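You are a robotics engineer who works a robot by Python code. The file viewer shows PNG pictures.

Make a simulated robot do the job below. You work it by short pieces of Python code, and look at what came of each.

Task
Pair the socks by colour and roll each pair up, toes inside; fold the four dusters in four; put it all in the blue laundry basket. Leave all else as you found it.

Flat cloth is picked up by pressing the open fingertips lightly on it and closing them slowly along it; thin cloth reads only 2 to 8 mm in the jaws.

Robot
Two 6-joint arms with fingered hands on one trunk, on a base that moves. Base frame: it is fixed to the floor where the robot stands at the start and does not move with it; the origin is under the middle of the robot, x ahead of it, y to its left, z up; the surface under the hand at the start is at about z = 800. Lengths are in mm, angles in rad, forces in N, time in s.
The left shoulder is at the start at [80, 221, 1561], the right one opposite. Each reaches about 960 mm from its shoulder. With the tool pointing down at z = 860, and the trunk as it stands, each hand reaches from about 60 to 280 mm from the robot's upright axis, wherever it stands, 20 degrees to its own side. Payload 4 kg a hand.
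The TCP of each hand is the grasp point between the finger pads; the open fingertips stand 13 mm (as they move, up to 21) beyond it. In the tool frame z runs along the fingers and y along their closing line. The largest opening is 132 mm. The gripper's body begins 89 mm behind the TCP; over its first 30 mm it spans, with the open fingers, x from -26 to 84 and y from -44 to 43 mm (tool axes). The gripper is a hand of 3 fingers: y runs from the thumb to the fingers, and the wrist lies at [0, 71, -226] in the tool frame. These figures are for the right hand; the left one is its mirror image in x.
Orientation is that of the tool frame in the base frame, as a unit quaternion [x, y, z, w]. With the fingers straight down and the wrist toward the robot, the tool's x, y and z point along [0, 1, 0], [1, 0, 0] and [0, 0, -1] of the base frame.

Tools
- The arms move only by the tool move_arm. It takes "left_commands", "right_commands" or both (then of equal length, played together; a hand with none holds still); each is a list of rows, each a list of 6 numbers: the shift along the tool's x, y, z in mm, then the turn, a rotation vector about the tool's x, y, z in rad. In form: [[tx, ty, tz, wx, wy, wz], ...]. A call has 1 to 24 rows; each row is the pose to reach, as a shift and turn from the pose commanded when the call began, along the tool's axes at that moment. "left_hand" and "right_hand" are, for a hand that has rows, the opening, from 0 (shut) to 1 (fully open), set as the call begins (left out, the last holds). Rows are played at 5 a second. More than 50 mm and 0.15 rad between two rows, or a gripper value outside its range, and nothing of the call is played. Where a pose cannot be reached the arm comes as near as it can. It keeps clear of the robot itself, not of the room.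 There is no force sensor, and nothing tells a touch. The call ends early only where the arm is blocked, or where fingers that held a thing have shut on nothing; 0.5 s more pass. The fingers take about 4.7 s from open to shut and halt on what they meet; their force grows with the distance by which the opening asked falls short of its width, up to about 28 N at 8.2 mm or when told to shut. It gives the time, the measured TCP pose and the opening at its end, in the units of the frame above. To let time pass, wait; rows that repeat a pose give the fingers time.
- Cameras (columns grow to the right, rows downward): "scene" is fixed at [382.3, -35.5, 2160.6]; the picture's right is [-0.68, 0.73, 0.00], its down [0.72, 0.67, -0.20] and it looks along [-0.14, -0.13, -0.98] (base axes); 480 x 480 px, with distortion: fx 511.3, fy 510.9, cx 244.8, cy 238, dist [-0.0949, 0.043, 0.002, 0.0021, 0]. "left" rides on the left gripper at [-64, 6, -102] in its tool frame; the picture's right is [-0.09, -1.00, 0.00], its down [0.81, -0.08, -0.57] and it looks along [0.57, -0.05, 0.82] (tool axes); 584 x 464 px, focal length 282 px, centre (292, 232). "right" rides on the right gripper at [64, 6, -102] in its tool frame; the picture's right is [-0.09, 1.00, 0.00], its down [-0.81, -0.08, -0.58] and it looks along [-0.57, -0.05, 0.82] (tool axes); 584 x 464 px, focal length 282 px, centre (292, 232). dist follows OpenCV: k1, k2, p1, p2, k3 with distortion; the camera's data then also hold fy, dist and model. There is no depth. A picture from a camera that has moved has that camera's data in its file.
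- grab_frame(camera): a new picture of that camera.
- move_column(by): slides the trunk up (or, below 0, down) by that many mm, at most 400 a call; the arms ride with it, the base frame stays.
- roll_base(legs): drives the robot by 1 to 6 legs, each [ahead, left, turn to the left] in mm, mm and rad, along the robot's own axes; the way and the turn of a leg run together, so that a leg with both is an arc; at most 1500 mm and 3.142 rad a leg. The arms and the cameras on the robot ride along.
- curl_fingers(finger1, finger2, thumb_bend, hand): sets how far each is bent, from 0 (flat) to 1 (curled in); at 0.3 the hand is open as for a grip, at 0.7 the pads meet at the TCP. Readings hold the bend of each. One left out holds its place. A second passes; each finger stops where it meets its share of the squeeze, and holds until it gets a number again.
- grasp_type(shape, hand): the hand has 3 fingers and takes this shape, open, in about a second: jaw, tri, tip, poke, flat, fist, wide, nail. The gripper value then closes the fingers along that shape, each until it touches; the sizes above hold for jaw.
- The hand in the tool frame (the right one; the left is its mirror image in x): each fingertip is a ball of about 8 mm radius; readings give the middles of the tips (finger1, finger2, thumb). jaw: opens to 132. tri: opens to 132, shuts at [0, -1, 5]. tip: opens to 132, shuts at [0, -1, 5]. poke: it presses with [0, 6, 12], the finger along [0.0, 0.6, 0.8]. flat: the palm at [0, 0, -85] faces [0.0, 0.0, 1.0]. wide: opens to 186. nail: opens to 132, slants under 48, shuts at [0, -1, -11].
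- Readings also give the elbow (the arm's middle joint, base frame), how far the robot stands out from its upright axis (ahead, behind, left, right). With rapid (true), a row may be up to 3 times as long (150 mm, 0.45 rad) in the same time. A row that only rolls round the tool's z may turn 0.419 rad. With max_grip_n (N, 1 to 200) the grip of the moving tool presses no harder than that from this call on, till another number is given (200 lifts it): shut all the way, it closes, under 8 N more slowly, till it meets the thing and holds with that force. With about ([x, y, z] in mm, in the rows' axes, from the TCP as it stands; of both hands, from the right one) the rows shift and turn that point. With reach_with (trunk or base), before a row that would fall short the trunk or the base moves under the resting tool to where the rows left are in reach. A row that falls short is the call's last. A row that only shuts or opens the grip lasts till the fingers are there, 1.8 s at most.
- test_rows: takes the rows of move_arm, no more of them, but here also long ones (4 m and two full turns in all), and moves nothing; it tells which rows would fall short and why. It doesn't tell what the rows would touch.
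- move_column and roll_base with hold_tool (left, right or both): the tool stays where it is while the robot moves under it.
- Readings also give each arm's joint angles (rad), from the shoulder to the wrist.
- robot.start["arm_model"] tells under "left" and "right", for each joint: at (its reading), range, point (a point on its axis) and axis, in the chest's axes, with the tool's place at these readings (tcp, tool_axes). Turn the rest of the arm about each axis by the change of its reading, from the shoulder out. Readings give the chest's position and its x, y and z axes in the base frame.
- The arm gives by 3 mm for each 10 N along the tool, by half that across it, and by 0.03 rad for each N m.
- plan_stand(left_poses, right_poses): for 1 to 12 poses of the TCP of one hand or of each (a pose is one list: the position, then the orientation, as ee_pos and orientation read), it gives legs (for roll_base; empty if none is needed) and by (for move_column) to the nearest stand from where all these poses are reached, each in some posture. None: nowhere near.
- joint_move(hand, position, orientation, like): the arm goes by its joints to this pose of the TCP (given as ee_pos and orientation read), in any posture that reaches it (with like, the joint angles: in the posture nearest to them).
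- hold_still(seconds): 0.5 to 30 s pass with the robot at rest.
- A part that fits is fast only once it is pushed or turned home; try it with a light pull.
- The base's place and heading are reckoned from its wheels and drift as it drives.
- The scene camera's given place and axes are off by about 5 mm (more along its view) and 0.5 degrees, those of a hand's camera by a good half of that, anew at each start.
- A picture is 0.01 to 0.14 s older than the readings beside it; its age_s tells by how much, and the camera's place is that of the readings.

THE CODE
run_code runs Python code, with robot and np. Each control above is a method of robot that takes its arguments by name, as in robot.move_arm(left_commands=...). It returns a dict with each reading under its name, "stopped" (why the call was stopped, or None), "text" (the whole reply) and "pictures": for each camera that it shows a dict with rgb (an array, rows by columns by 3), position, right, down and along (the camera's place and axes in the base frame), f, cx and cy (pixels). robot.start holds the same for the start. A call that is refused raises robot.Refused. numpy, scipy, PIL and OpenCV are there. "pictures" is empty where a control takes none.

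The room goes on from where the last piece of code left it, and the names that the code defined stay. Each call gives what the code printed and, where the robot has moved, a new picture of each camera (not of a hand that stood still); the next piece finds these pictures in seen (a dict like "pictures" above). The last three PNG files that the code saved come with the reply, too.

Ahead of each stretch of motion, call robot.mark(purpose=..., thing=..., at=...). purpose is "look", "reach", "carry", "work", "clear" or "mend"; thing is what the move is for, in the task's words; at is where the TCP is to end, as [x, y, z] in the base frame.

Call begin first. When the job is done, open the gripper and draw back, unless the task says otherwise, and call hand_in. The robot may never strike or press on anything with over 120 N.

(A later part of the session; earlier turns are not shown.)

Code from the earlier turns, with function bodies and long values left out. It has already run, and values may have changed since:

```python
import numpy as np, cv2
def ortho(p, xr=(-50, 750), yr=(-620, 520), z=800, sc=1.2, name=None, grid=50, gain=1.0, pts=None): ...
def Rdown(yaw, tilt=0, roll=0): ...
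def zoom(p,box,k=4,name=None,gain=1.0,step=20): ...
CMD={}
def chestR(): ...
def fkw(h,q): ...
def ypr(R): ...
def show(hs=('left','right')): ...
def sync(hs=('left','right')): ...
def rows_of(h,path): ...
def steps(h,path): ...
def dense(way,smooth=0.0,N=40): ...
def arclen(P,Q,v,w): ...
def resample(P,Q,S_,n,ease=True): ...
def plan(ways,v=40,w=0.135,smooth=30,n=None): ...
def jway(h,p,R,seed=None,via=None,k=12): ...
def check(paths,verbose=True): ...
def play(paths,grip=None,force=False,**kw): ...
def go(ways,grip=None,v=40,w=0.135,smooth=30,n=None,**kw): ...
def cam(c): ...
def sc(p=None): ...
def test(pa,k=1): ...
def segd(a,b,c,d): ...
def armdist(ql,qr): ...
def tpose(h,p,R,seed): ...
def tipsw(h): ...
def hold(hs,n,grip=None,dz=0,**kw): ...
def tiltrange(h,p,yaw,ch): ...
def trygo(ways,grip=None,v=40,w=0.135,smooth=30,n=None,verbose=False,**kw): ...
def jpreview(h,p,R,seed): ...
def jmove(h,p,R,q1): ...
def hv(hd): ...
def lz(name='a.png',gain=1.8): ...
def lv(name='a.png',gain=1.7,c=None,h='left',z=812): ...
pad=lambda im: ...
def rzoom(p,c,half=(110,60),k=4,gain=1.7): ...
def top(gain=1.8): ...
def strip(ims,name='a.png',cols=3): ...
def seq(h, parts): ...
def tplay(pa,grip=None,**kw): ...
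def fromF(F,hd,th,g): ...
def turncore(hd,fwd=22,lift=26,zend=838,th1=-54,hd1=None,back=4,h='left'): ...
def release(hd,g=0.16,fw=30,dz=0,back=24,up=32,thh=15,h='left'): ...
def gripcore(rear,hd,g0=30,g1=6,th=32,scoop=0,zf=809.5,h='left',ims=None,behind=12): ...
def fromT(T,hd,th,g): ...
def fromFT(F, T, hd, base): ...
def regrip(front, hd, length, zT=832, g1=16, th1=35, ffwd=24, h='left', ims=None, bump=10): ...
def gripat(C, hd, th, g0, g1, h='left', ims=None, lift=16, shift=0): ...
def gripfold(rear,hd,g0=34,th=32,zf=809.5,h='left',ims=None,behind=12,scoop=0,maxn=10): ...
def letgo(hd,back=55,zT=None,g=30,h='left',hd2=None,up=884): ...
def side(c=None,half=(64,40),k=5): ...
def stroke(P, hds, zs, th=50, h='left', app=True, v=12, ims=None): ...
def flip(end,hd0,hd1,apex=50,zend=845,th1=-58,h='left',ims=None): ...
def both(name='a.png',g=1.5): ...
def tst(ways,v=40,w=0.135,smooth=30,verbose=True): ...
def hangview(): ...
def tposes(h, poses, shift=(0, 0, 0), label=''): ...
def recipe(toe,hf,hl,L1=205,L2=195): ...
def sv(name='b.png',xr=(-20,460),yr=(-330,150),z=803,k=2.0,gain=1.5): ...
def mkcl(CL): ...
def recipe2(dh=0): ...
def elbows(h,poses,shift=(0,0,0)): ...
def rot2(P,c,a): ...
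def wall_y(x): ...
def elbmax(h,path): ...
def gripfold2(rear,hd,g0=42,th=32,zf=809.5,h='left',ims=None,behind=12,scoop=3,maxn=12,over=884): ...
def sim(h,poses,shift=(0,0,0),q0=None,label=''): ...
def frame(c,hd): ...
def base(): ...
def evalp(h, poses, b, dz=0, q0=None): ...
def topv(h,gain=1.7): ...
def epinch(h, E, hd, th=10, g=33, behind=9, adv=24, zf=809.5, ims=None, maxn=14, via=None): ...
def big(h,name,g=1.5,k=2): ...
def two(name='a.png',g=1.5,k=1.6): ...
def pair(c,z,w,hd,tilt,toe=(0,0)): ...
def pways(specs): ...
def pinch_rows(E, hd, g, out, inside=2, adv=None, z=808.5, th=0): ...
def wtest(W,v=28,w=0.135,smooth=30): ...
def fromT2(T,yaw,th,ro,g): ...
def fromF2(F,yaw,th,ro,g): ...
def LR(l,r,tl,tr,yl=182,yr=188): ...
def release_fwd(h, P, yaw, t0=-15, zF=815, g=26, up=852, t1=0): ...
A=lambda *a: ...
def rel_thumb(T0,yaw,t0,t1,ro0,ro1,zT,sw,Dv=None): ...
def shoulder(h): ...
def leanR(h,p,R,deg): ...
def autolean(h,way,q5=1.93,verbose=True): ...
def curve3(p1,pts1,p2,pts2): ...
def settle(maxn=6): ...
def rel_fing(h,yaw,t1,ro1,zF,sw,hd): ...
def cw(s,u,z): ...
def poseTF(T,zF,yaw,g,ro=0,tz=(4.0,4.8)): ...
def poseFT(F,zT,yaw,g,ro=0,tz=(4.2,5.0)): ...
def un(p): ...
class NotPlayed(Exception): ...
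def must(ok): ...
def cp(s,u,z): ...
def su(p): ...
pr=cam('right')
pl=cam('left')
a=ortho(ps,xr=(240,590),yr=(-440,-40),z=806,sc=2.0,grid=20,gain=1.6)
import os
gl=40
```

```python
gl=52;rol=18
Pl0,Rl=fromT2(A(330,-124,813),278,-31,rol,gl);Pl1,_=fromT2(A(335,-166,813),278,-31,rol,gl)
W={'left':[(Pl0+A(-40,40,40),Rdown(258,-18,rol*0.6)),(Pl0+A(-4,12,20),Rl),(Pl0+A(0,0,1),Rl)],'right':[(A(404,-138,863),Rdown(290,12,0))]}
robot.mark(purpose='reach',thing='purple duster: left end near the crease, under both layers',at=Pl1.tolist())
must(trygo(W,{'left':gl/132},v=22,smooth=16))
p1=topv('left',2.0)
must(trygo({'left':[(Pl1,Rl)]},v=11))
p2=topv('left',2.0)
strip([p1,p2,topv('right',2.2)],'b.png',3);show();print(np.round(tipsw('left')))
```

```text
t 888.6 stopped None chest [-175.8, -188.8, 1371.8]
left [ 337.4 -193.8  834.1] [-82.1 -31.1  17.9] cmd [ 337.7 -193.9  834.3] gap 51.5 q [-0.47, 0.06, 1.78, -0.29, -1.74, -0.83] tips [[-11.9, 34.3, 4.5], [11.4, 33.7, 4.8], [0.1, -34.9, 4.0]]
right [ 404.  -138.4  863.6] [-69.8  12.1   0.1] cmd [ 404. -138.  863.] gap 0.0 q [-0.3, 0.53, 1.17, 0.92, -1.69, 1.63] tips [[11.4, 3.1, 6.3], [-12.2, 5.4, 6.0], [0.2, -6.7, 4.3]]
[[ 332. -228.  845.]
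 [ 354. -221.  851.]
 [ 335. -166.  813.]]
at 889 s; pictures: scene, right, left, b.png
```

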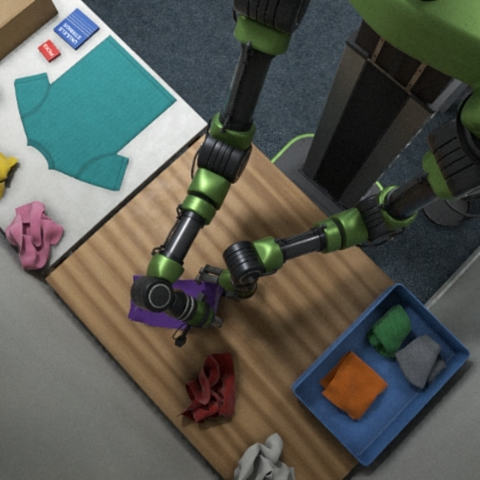

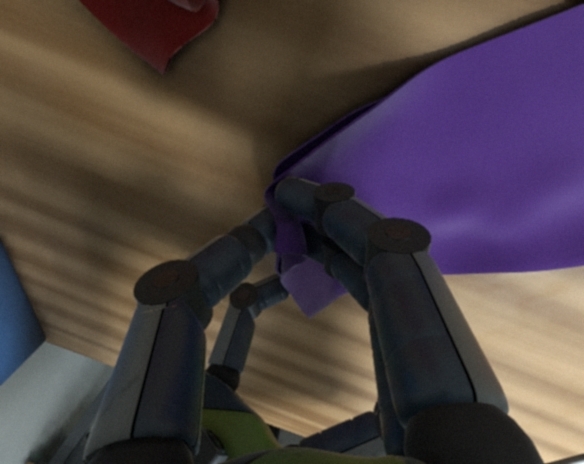

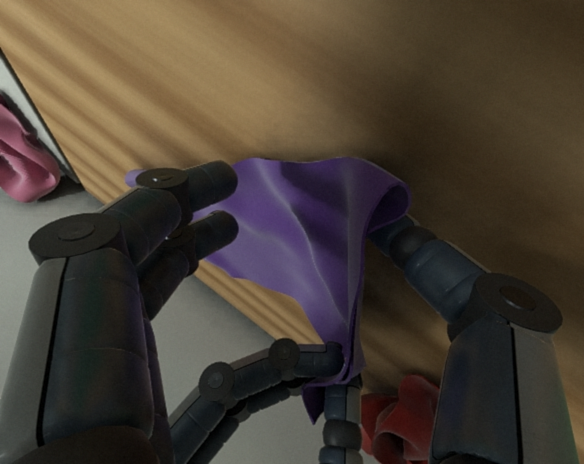

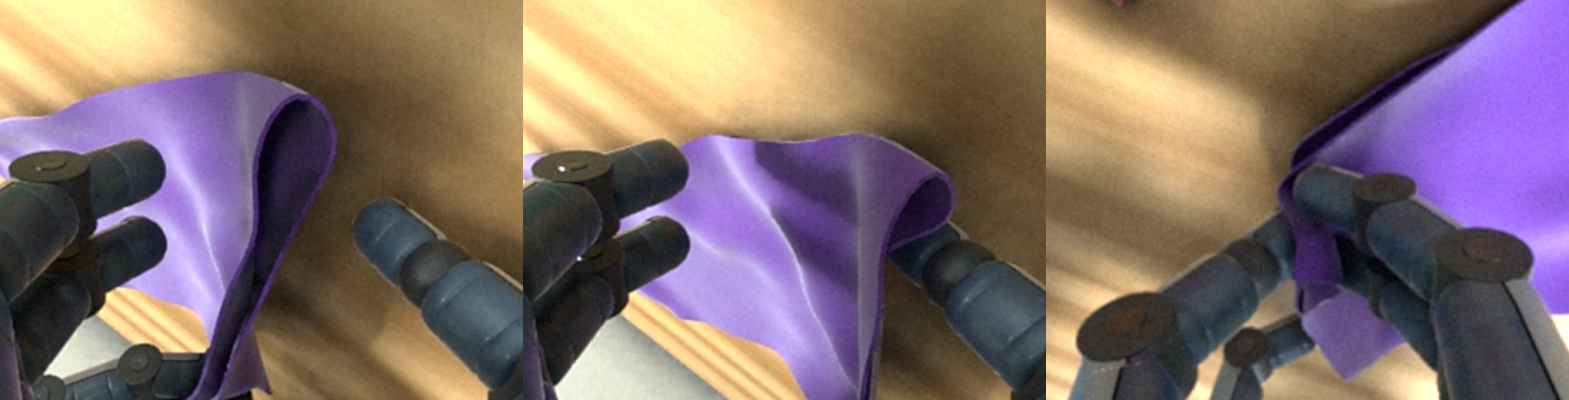

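```python
robot.mark(purpose='work',thing='purple duster: pinch both layers near the crease',at=[336,-176,826])
rows=[]
for i in range(11):
    gg=max(-4,52-5.6*(i+1));k=min(1,(i+1)/9)
    rows.append(fromT2(A(335+1*k,-166-4*k,813+6*k),278,-31+9*k,rol-2*k,gg))
must(tplay({'left':rows},{'left':0},max_grip_n=17))
show();two('a.png',g=1.9)
sv('b.png',xr=(200,620),yr=(-440,60),k=1.8)
```

```text
t 891.4 stopped None chest [-175.8, -188.8, 1371.8]
left [ 335.7 -174.9  824.9] [-82.2 -21.7  16. ] cmd [ 335.6 -175.2  825.2] gap 0.0 q [-0.49, 0.11, 1.72, -0.41, -1.83, -0.9] tips [[-11.6, 7.3, 6.8], [11.8, 6.8, 4.9], [-0.2, -9.3, 6.2]]
right [ 404.  -138.4  863.6] [-69.8  12.2   0.1] cmd [ 404. -138.  863.] gap 0.0 q [-0.3, 0.53, 1.17, 0.92, -1.69, 1.63] tips [[11.4, 3.1, 6.3], [-12.2, 5.4, 6.0], [0.2, -6.7, 4.3]]
at 891 s; pictures: scene, left, a.png, b.png
```

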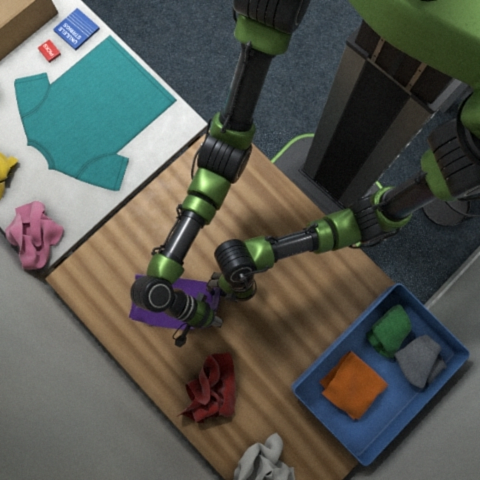

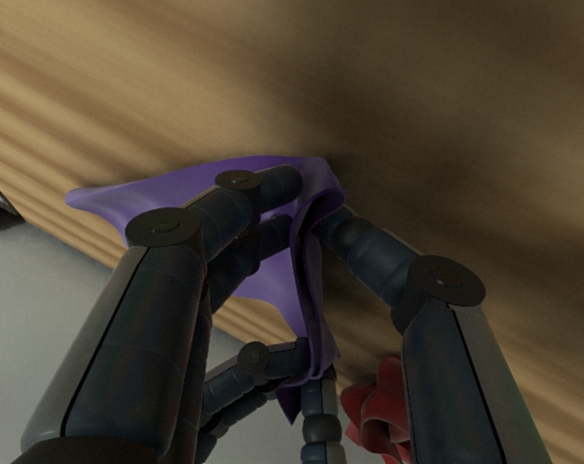

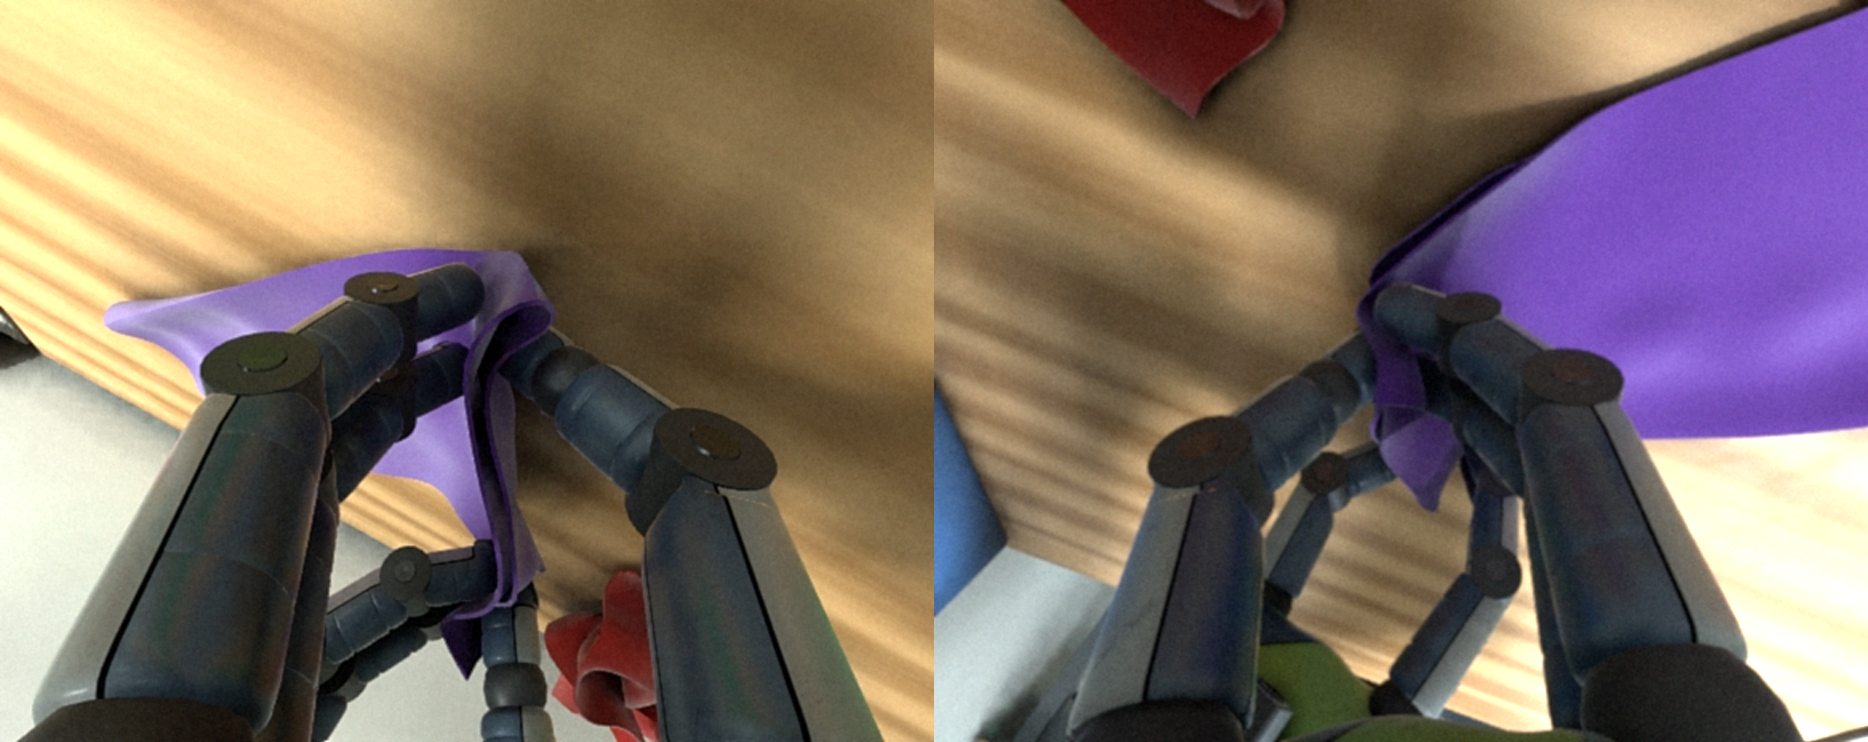

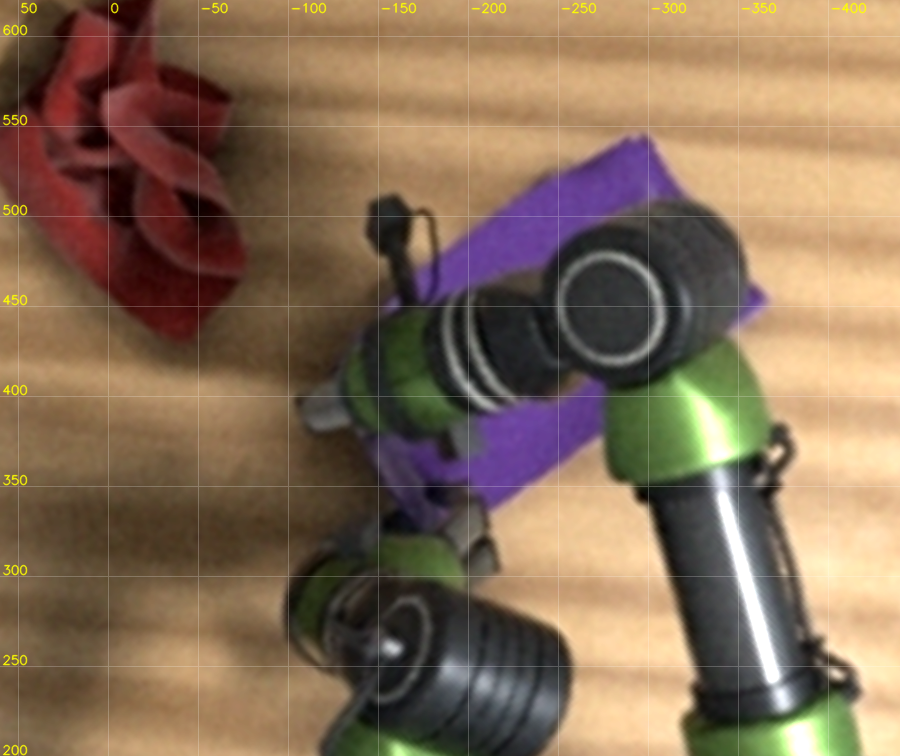

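```python
Ls=[A(320,-122,833),A(292,-48,836),A(270,10,834)];th=[15,6,5];zr=[848,840,836]
WL=[(p,Rdown(278,-22,16)) for p in Ls]
WR=[(np.r_[(p+84*hv(t))[:2],z],Rdown(y,10,0)) for p,t,z,y in zip(Ls,th,zr,(286,281,279))]
W={'left':WL,'right':WR}
if wtest(W,v=24):
    robot.mark(purpose='work',thing='purple duster: square it up for the second fold',at=[270,10,834])
    must(trygo(W,v=24))
    show();two('a.png',g=1.9)
    sv('b.png',xr=(160,620),yr=(-380,120),k=1.8)
```

```text
left n 10 err 0.2@0 margin 0.18 dq 0.06 step 22 0.000 zmin 827 wrist xmax 268 ymax 17 zmin 1055 qend [-0.05, -0.19, 2.06, -0.37, -1.71, -1.31]
right n 10 err 0.2@0 margin 0.36 dq 0.06 step 19 0.036 zmin 836 wrist xmax 440 ymax -90 zmin 1046 qend [-0.6, 0.54, 1.07, 0.82, -1.27, 1.89]
    ['every row is in reach'] (310, array([-116.,   36.,  995.]))
t 894.5 stopped None chest [-176.6, -187.7, 1371.8]
left [270.1  10.7 833.8] [-82.2 -21.7  16. ] cmd [270.  10. 834.] gap 0.0 q [-0.04, -0.19, 2.07, -0.37, -1.7, -1.32] tips [[-11.6, 7.3, 6.8], [11.8, 6.8, 4.9], [0.3, -8.7, 4.7]]
right [352.1  17.5 836.6] [-80.7  10.3   0.2] cmd [353.7  17.3 836. ] gap 0.0 q [-0.6, 0.53, 1.09, 0.82, -1.27, 1.89] tips [[11.4, 3.1, 6.3], [-12.2, 5.4, 6.0], [0.2, -6.7, 4.3]]
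at 896 s; pictures: scene, right, left, a.png, b.png
```

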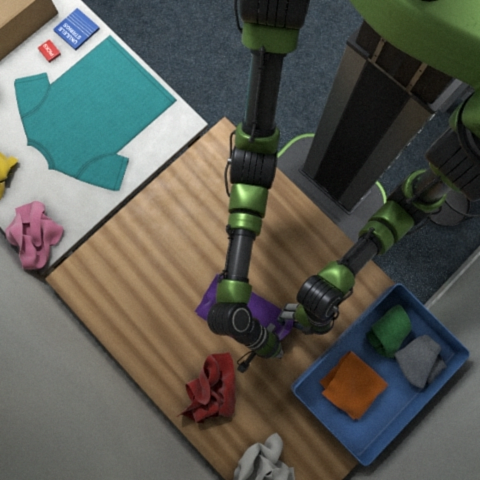

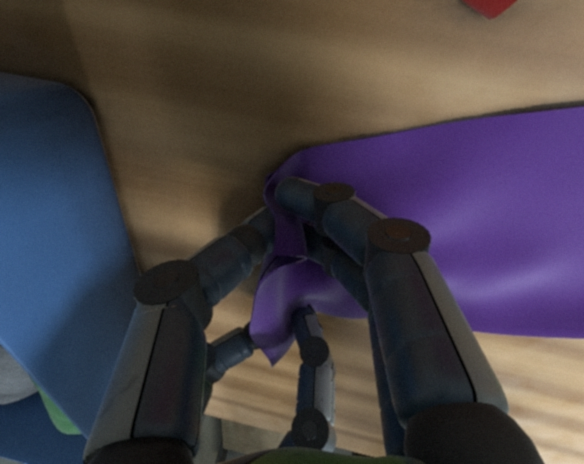

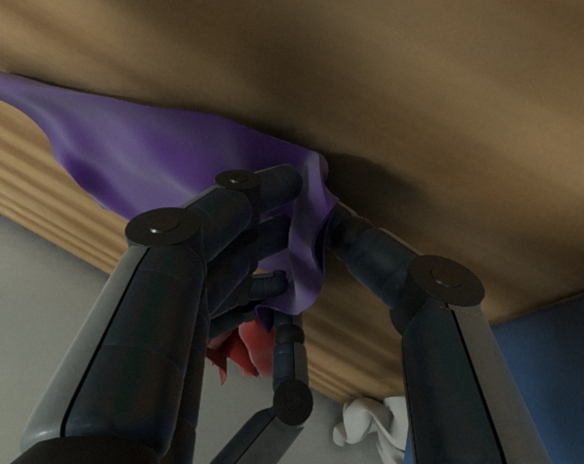

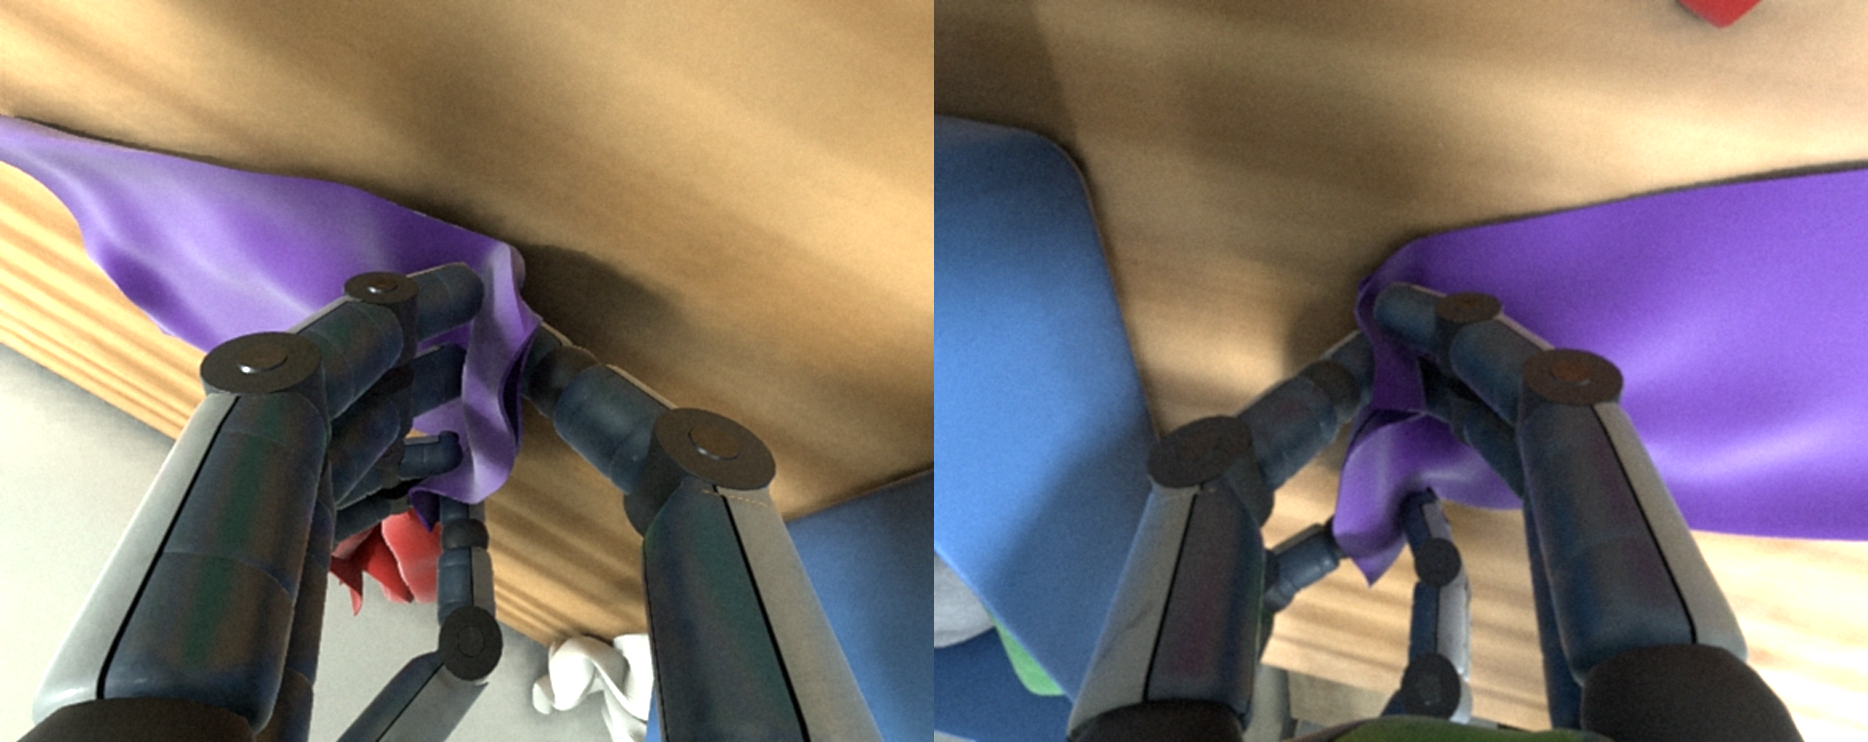

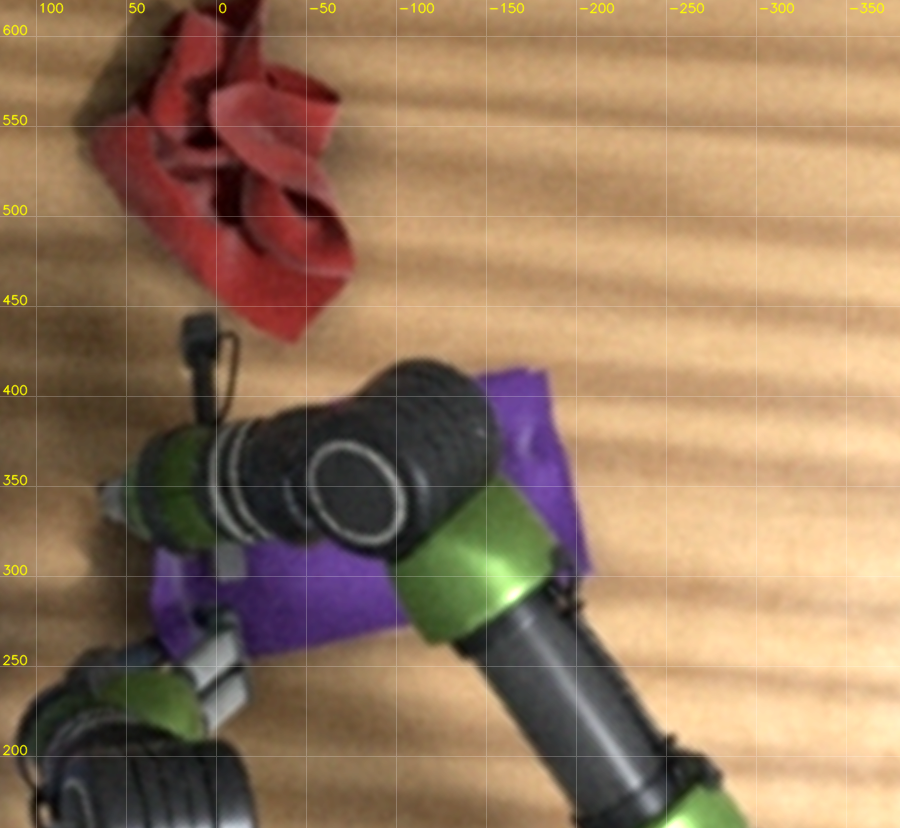

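```python
hd=11;Uu=hv(hd);Sb=hv(hd+90);Cr=A(294,-208,0)
def fp(sp,u,z): p=Cr+sp*Sb+u*Uu;p[2]=z;return p
print([np.round([(p-Cr)@Sb,(p-Cr)@Uu]) for p in (CMD['left'][0],CMD['right'][0])])
prof=[(182,868),(132,893),(86,864),(56,838)]
for tl,trr in [((-20,-14,-8,-4),(10,12,15,18)),((-20,-17,-14,-12),(10,14,18,22))]:
    WL=[(fp(sp,19,z),Rdown(278,t,15)) for (sp,z),t in zip(prof,tl)]
    WR=[(fp(sp-3,97,z),Rdown(280,t,0)) for (sp,z),t in zip(prof,trr)]
    W={'left':WL,'right':WR}
    if wtest(W,v=20,smooth=18): break
```

```text
[array([219.,  18.]), array([210., 102.])]
left n 11 err 16.7@8 margin 0.00 dq 0.08 step 20 0.040 zmin 838 wrist xmax 252 ymax 7 zmin 1060 qend [-0.61, 0.14, 1.7, -0.69, -2.01, -0.98]
right n 11 err 0.2@0 margin 0.47 dq 0.07 step 19 0.025 zmin 838 wrist xmax 403 ymax -98 zmin 1031 qend [-0.27, 0.39, 1.26, 1.01, -1.54, 1.69]
    ['left hand would fall short: row 6, 7, 8, 9, 10, 11 (row 6: joint 5 at its end (1 is at the shoulder); short by 9.0 mm and 0.017 rad; the last pose is in reach with the trunk moved by 150.0 mm; with reach_with the robot l'] (310, array([-115.,   36.,  995.]))
left n 11 err 1.8@5 margin 0.00 dq 0.07 step 20 0.020 zmin 838 wrist xmax 247 ymax 7 zmin 1066 qend [-0.55, 0.09, 1.78, -0.57, -1.98, -0.96]
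right n 11 err 0.2@10 margin 0.47 dq 0.07 step 19 0.034 zmin 838 wrist xmax 405 ymax -98 zmin 1021 qend [-0.24, 0.39, 1.24, 1.08, -1.54, 1.65]
    ['every row is in reach'] (310, array([-115.,   36.,  995.]))
at 899 s; pictures: scene
```

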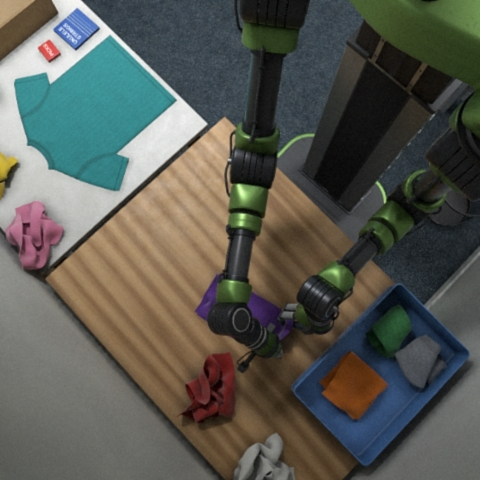

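```python
WL=[(fp(sp,19,z),Rdown(y,t,r)) for (sp,z),t,r,y in zip(prof,(-20,-16,-11,-8),(19,22,22,21),(277,275,274,274))]
WR=[(fp(sp-3,96,z),Rdown(280,t,0)) for (sp,z),t in zip(prof,(10,14,18,20))]
W={'left':WL,'right':WR}
must(wtest(W,v=20,smooth=18))
robot.mark(purpose='work',thing='purple duster: second fold',at=WL[-1][0].tolist())
must(trygo(W,v=20,smooth=18))
show();two('a.png',g=1.9)
pr=cam('right');pl=cam('left')
a=ortho(pr,xr=(240,450),yr=(-260,-20),z=805,sc=2.6,grid=20,gain=2.0,pts=tipsw('right')+tipsw('left'))
b=ortho(sc(),xr=(240,450),yr=(-260,-20),z=805,sc=2.6,grid=20,gain=1.7)
c=ortho(pl,xr=(240,450),yr=(-260,-20),z=805,sc=2.6,grid=20,gain=2.0,pts=tipsw('right')+tipsw('left'))
strip([a,b,c],'b.png',3)
```

```text
left n 11 err 0.2@10 margin 0.09 dq 0.08 step 20 0.033 zmin 838 wrist xmax 224 ymax 6 zmin 1056 qend [-0.61, 0.05, 1.8, -0.68, -1.92, -0.94]
right n 11 err 0.2@0 margin 0.47 dq 0.07 step 19 0.027 zmin 838 wrist xmax 403 ymax -98 zmin 1026 qend [-0.25, 0.39, 1.25, 1.05, -1.54, 1.67]
    ['every row is in reach'] (308, array([-119.,   38.,  995.]))
t 902.5 stopped None chest [-176.3, -188.9, 1371.8]
left [ 302.1 -150.1  837.9] [-86.   -8.   20.9] cmd [ 302.  -149.4  838. ] gap 0.0 q [-0.61, 0.04, 1.81, -0.68, -1.92, -0.95] tips [[-11.6, 7.3, 6.8], [11.8, 6.8, 4.9], [0.3, -8.7, 4.7]]
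right [ 378.1 -139.   838.2] [-79.7  19.7   0. ] cmd [ 378.1 -137.7  838. ] gap 0.0 q [-0.26, 0.38, 1.27, 1.04, -1.54, 1.68] tips [[11.4, 3.1, 6.3], [-12.2, 5.4, 6.0], [0.2, -6.7, 4.3]]
at 903 s; pictures: scene, right, left, a.png, b.png
```

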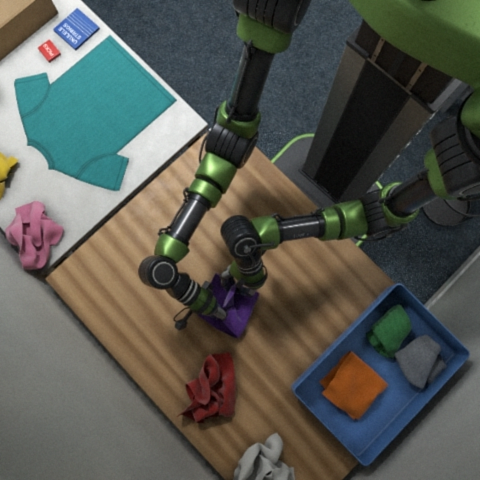

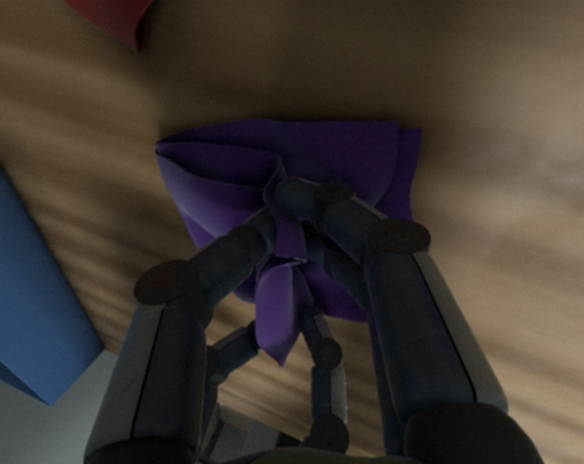

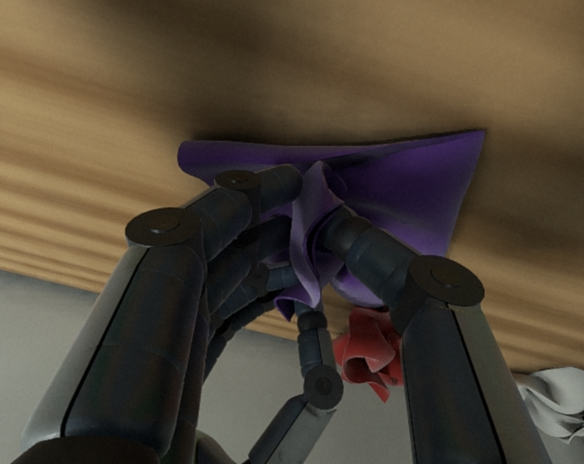

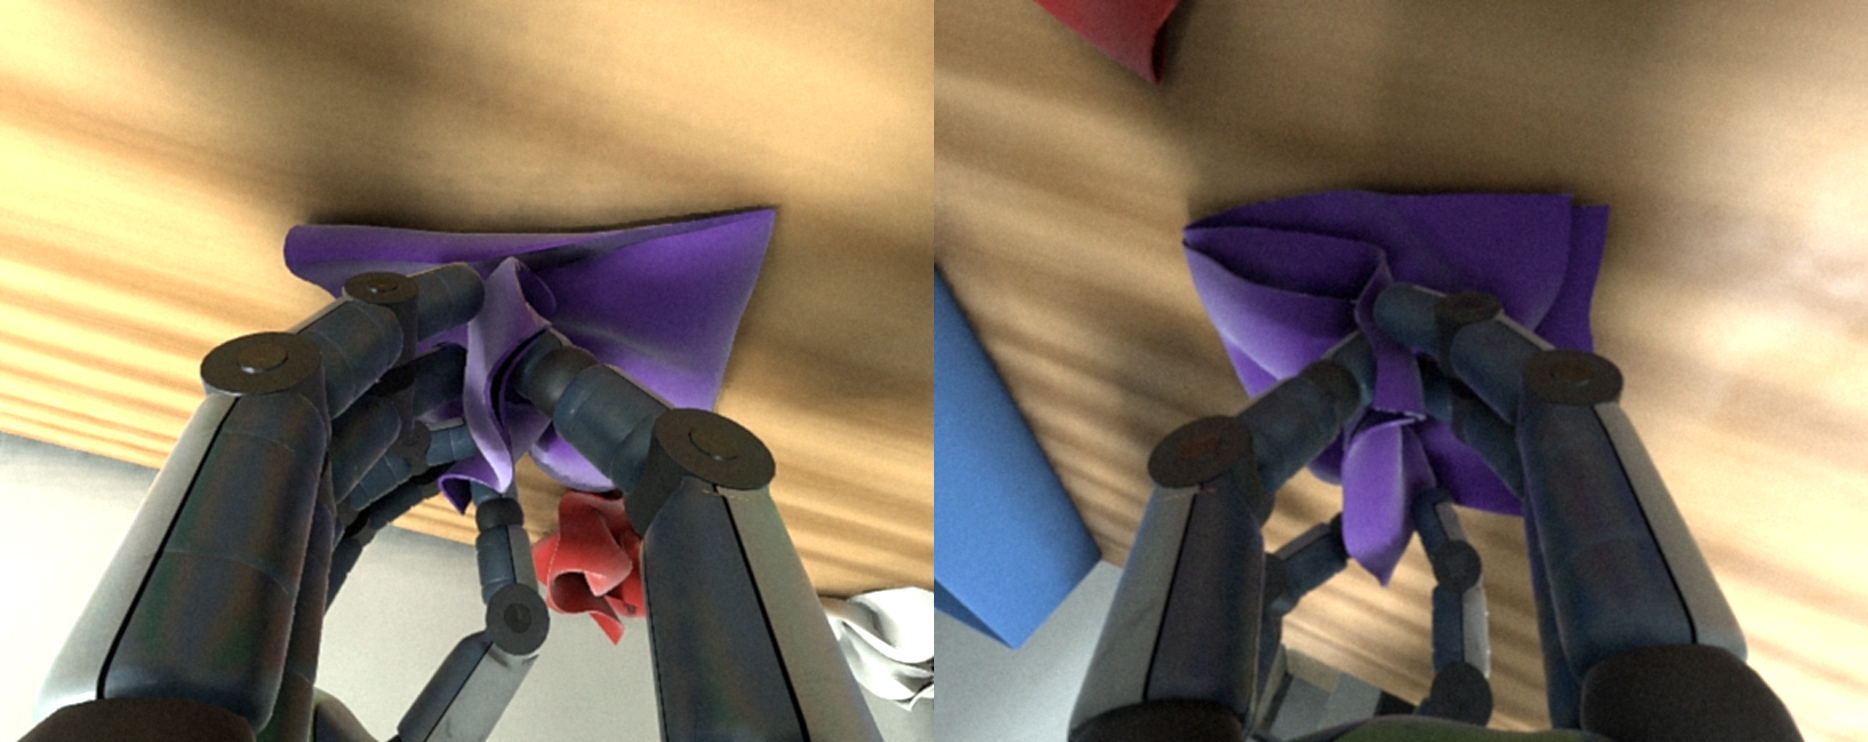

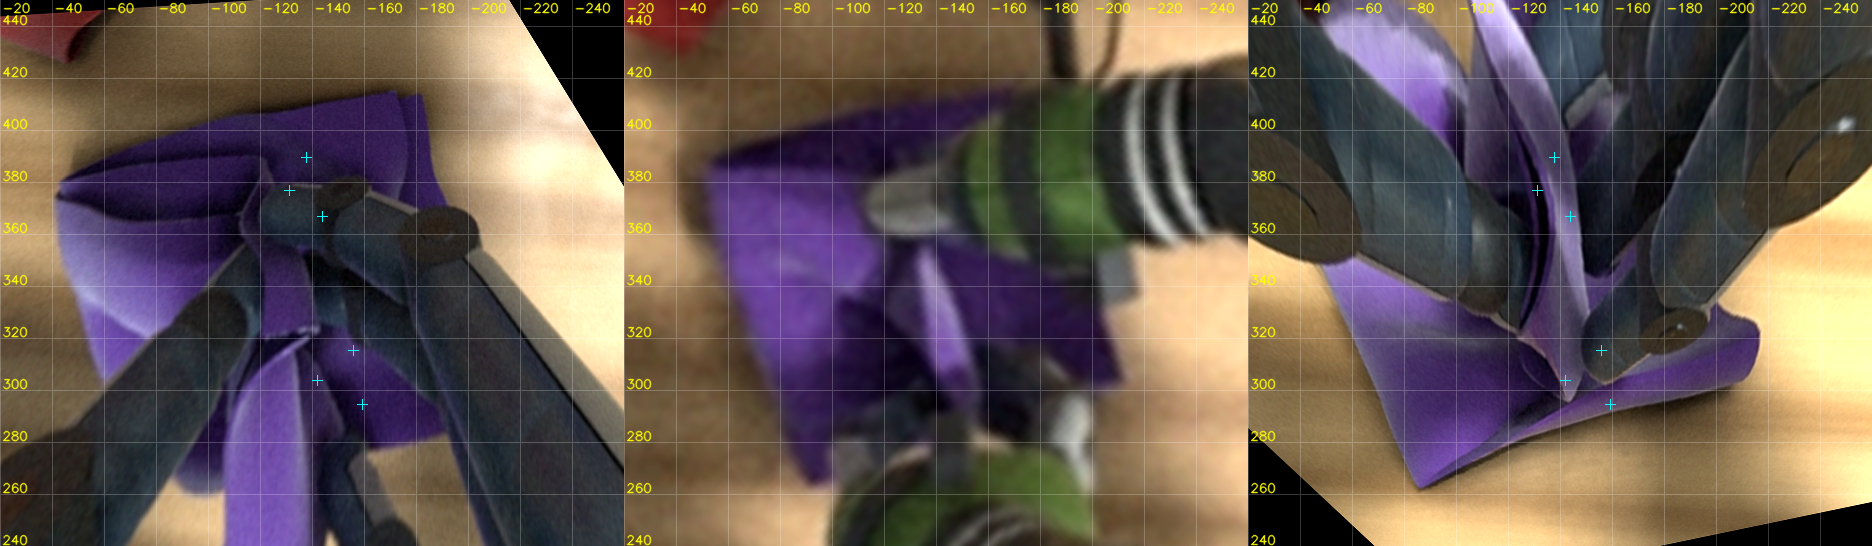

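```python
RLf=Rdown(274,-6,20);RRf=Rdown(281,20,0)
must(trygo({'left':[(fp(46,17,828),RLf)],'right':[(fp(35,96,828),RRf)]},v=8))
TL=tipsw('left')[2];TR=tipsw('right')[2];print(TL,TR)
robot.mark(purpose='clear',thing='purple duster: let go of the second fold',at=CMD['left'][0].tolist())
TLc=CMD['left'][0]+RLf@A(0,-8,4);TRc=CMD['right'][0]+RRf@A(0,-7,4)
gs=[(1,0.15),(6,0.35),(12,0.55),(17,0.75),(23,0.9),(28,1),(30,1)]
pa={'left':[fromT2(TLc,274,-6-10*k,20,g_) for g_,k in gs],'right':[fromT2(TRc,281,20-18*k,0,g_) for g_,k in gs]}
must(tplay(pa,{'left':30/132,'right':30/132}))
show();two('a.png',g=2.0)
```

```text
[ 303.10019409 -152.20178123  823.07323613] [ 379.91728341 -147.92972774  826.58490186]
t 905.6 stopped None chest [-176.2, -188.9, 1371.8]
left [ 302.6 -174.4  833.6] [-85.9 -15.7  20. ] cmd [ 302.9 -174.   833.7] gap 24.0 q [-0.6, 0.04, 1.82, -0.55, -1.87, -0.89] tips [[-12.0, 17.2, 3.6], [12.2, 17.9, 4.1], [-0.4, -18.4, 2.9]]
right [ 384.1 -171.5  829.6] [-79.    2.3  -0.1] cmd [ 384.6 -171.2  829.8] gap 30.5 q [-0.32, 0.39, 1.32, 0.73, -1.6, 1.76] tips [[12.2, 22.6, 5.4], [-11.7, 23.1, 4.7], [0.5, -23.6, 3.6]]
at 906 s; pictures: scene, right, left, a.png
```

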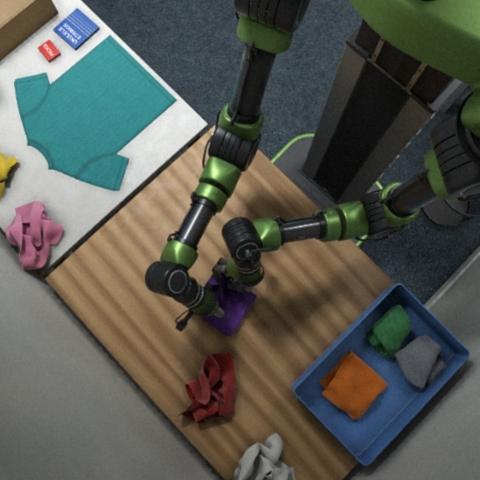

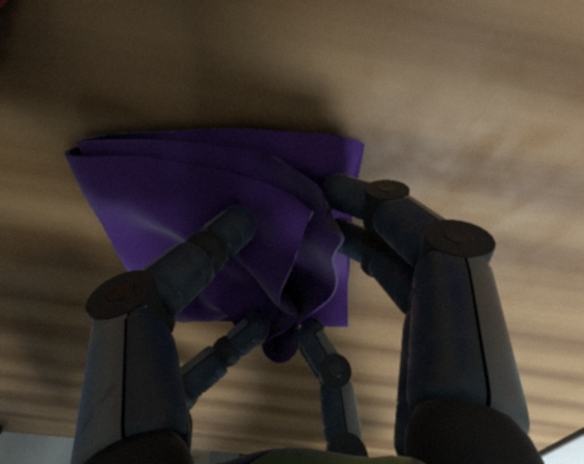

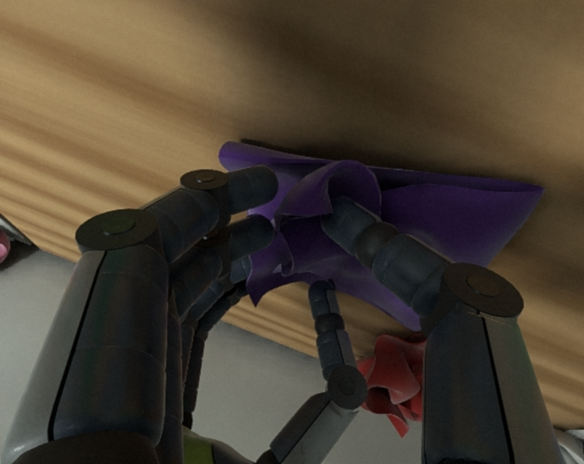

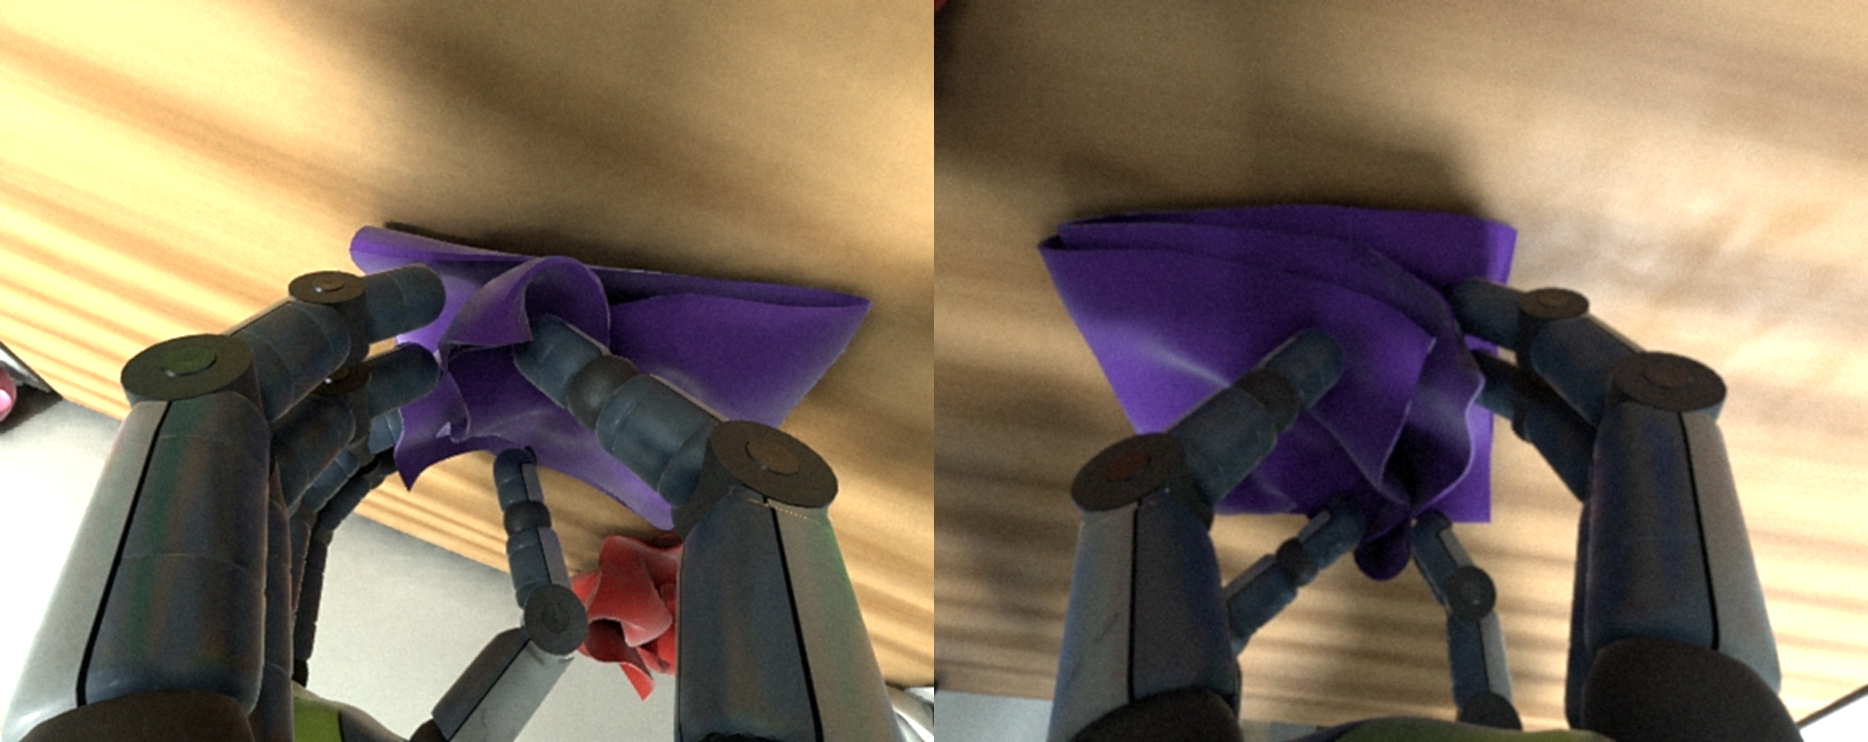

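```python
pl0,Rl0=CMD['left'];pr0,Rr0=CMD['right']
Yl=hv(274);Yr=hv(281)
pa={'left':[(pl0+Yl*d+A(-dx,0,dz),Rl0) for d,dx,dz in [(0,0,1),(0,0,3),(-1,0,7),(-2,2,15),(-3,8,28),(-5,18,42),(-8,30,52)]],
    'right':[(pr0+Yr*d+A(0,0,dz),Rr0) for d,dz in [(4,0),(9,1),(14,3),(18,9),(22,22),(28,40),(34,52)]]}
robot.mark(purpose='clear',thing='purple duster: hands off the second fold',at=pa['left'][-1][0].tolist())
must(tplay(pa,{'left':46/132,'right':46/132}))
show();two('a.png',g=2.0)
pr=cam('right');pl=cam('left')
a=ortho(pr,xr=(240,450),yr=(-260,-20),z=810,sc=2.6,grid=20,gain=2.2)
b=ortho(sc(),xr=(240,450),yr=(-260,-20),z=810,sc=2.6,grid=20,gain=1.7)
c=ortho(pl,xr=(240,450),yr=(-260,-20),z=810,sc=2.6,grid=20,gain=2.2)
strip([a,b,c],'b.png',3)
```

```text
left n 7 err 4.9@6 margin 0.00 dq 0.06 step 17 0.000 zmin 835 wrist xmax 227 ymax -181 zmin 1058 qend [-0.62, 0.0, 2.01, -0.58, -2.01, -0.96]
left n 7 err 4.9@6 margin 0.00 dq 0.06 step 17 0.000 zmin 835 wrist xmax 227 ymax -181 zmin 1058 qend [-0.62, 0.0, 2.01, -0.58, -2.01, -0.96]
t 907.7 stopped None chest [-176.2, -188.9, 1371.8]
left [ 272.4 -166.4  884.3] [-86.4 -15.9  20.3] cmd [ 272.4 -166.1  885.7] gap 45.0 q [-0.62, -0.01, 2.02, -0.58, -2.01, -0.96] tips [[-11.6, 31.1, 4.7], [12.3, 31.5, 5.4], [0.1, -31.7, 4.0]]
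right [ 391.9 -205.3  881.7] [-79.    2.3  -0.1] cmd [ 391.1 -204.6  881.8] gap 46.0 q [-0.25, 0.41, 1.46, 0.75, -1.75, 1.81] tips [[11.8, 30.9, 5.0], [-11.3, 30.0, 4.9], [1.2, -31.8, 3.6]]
at 908 s; pictures: scene, right, left, a.png, b.png
```

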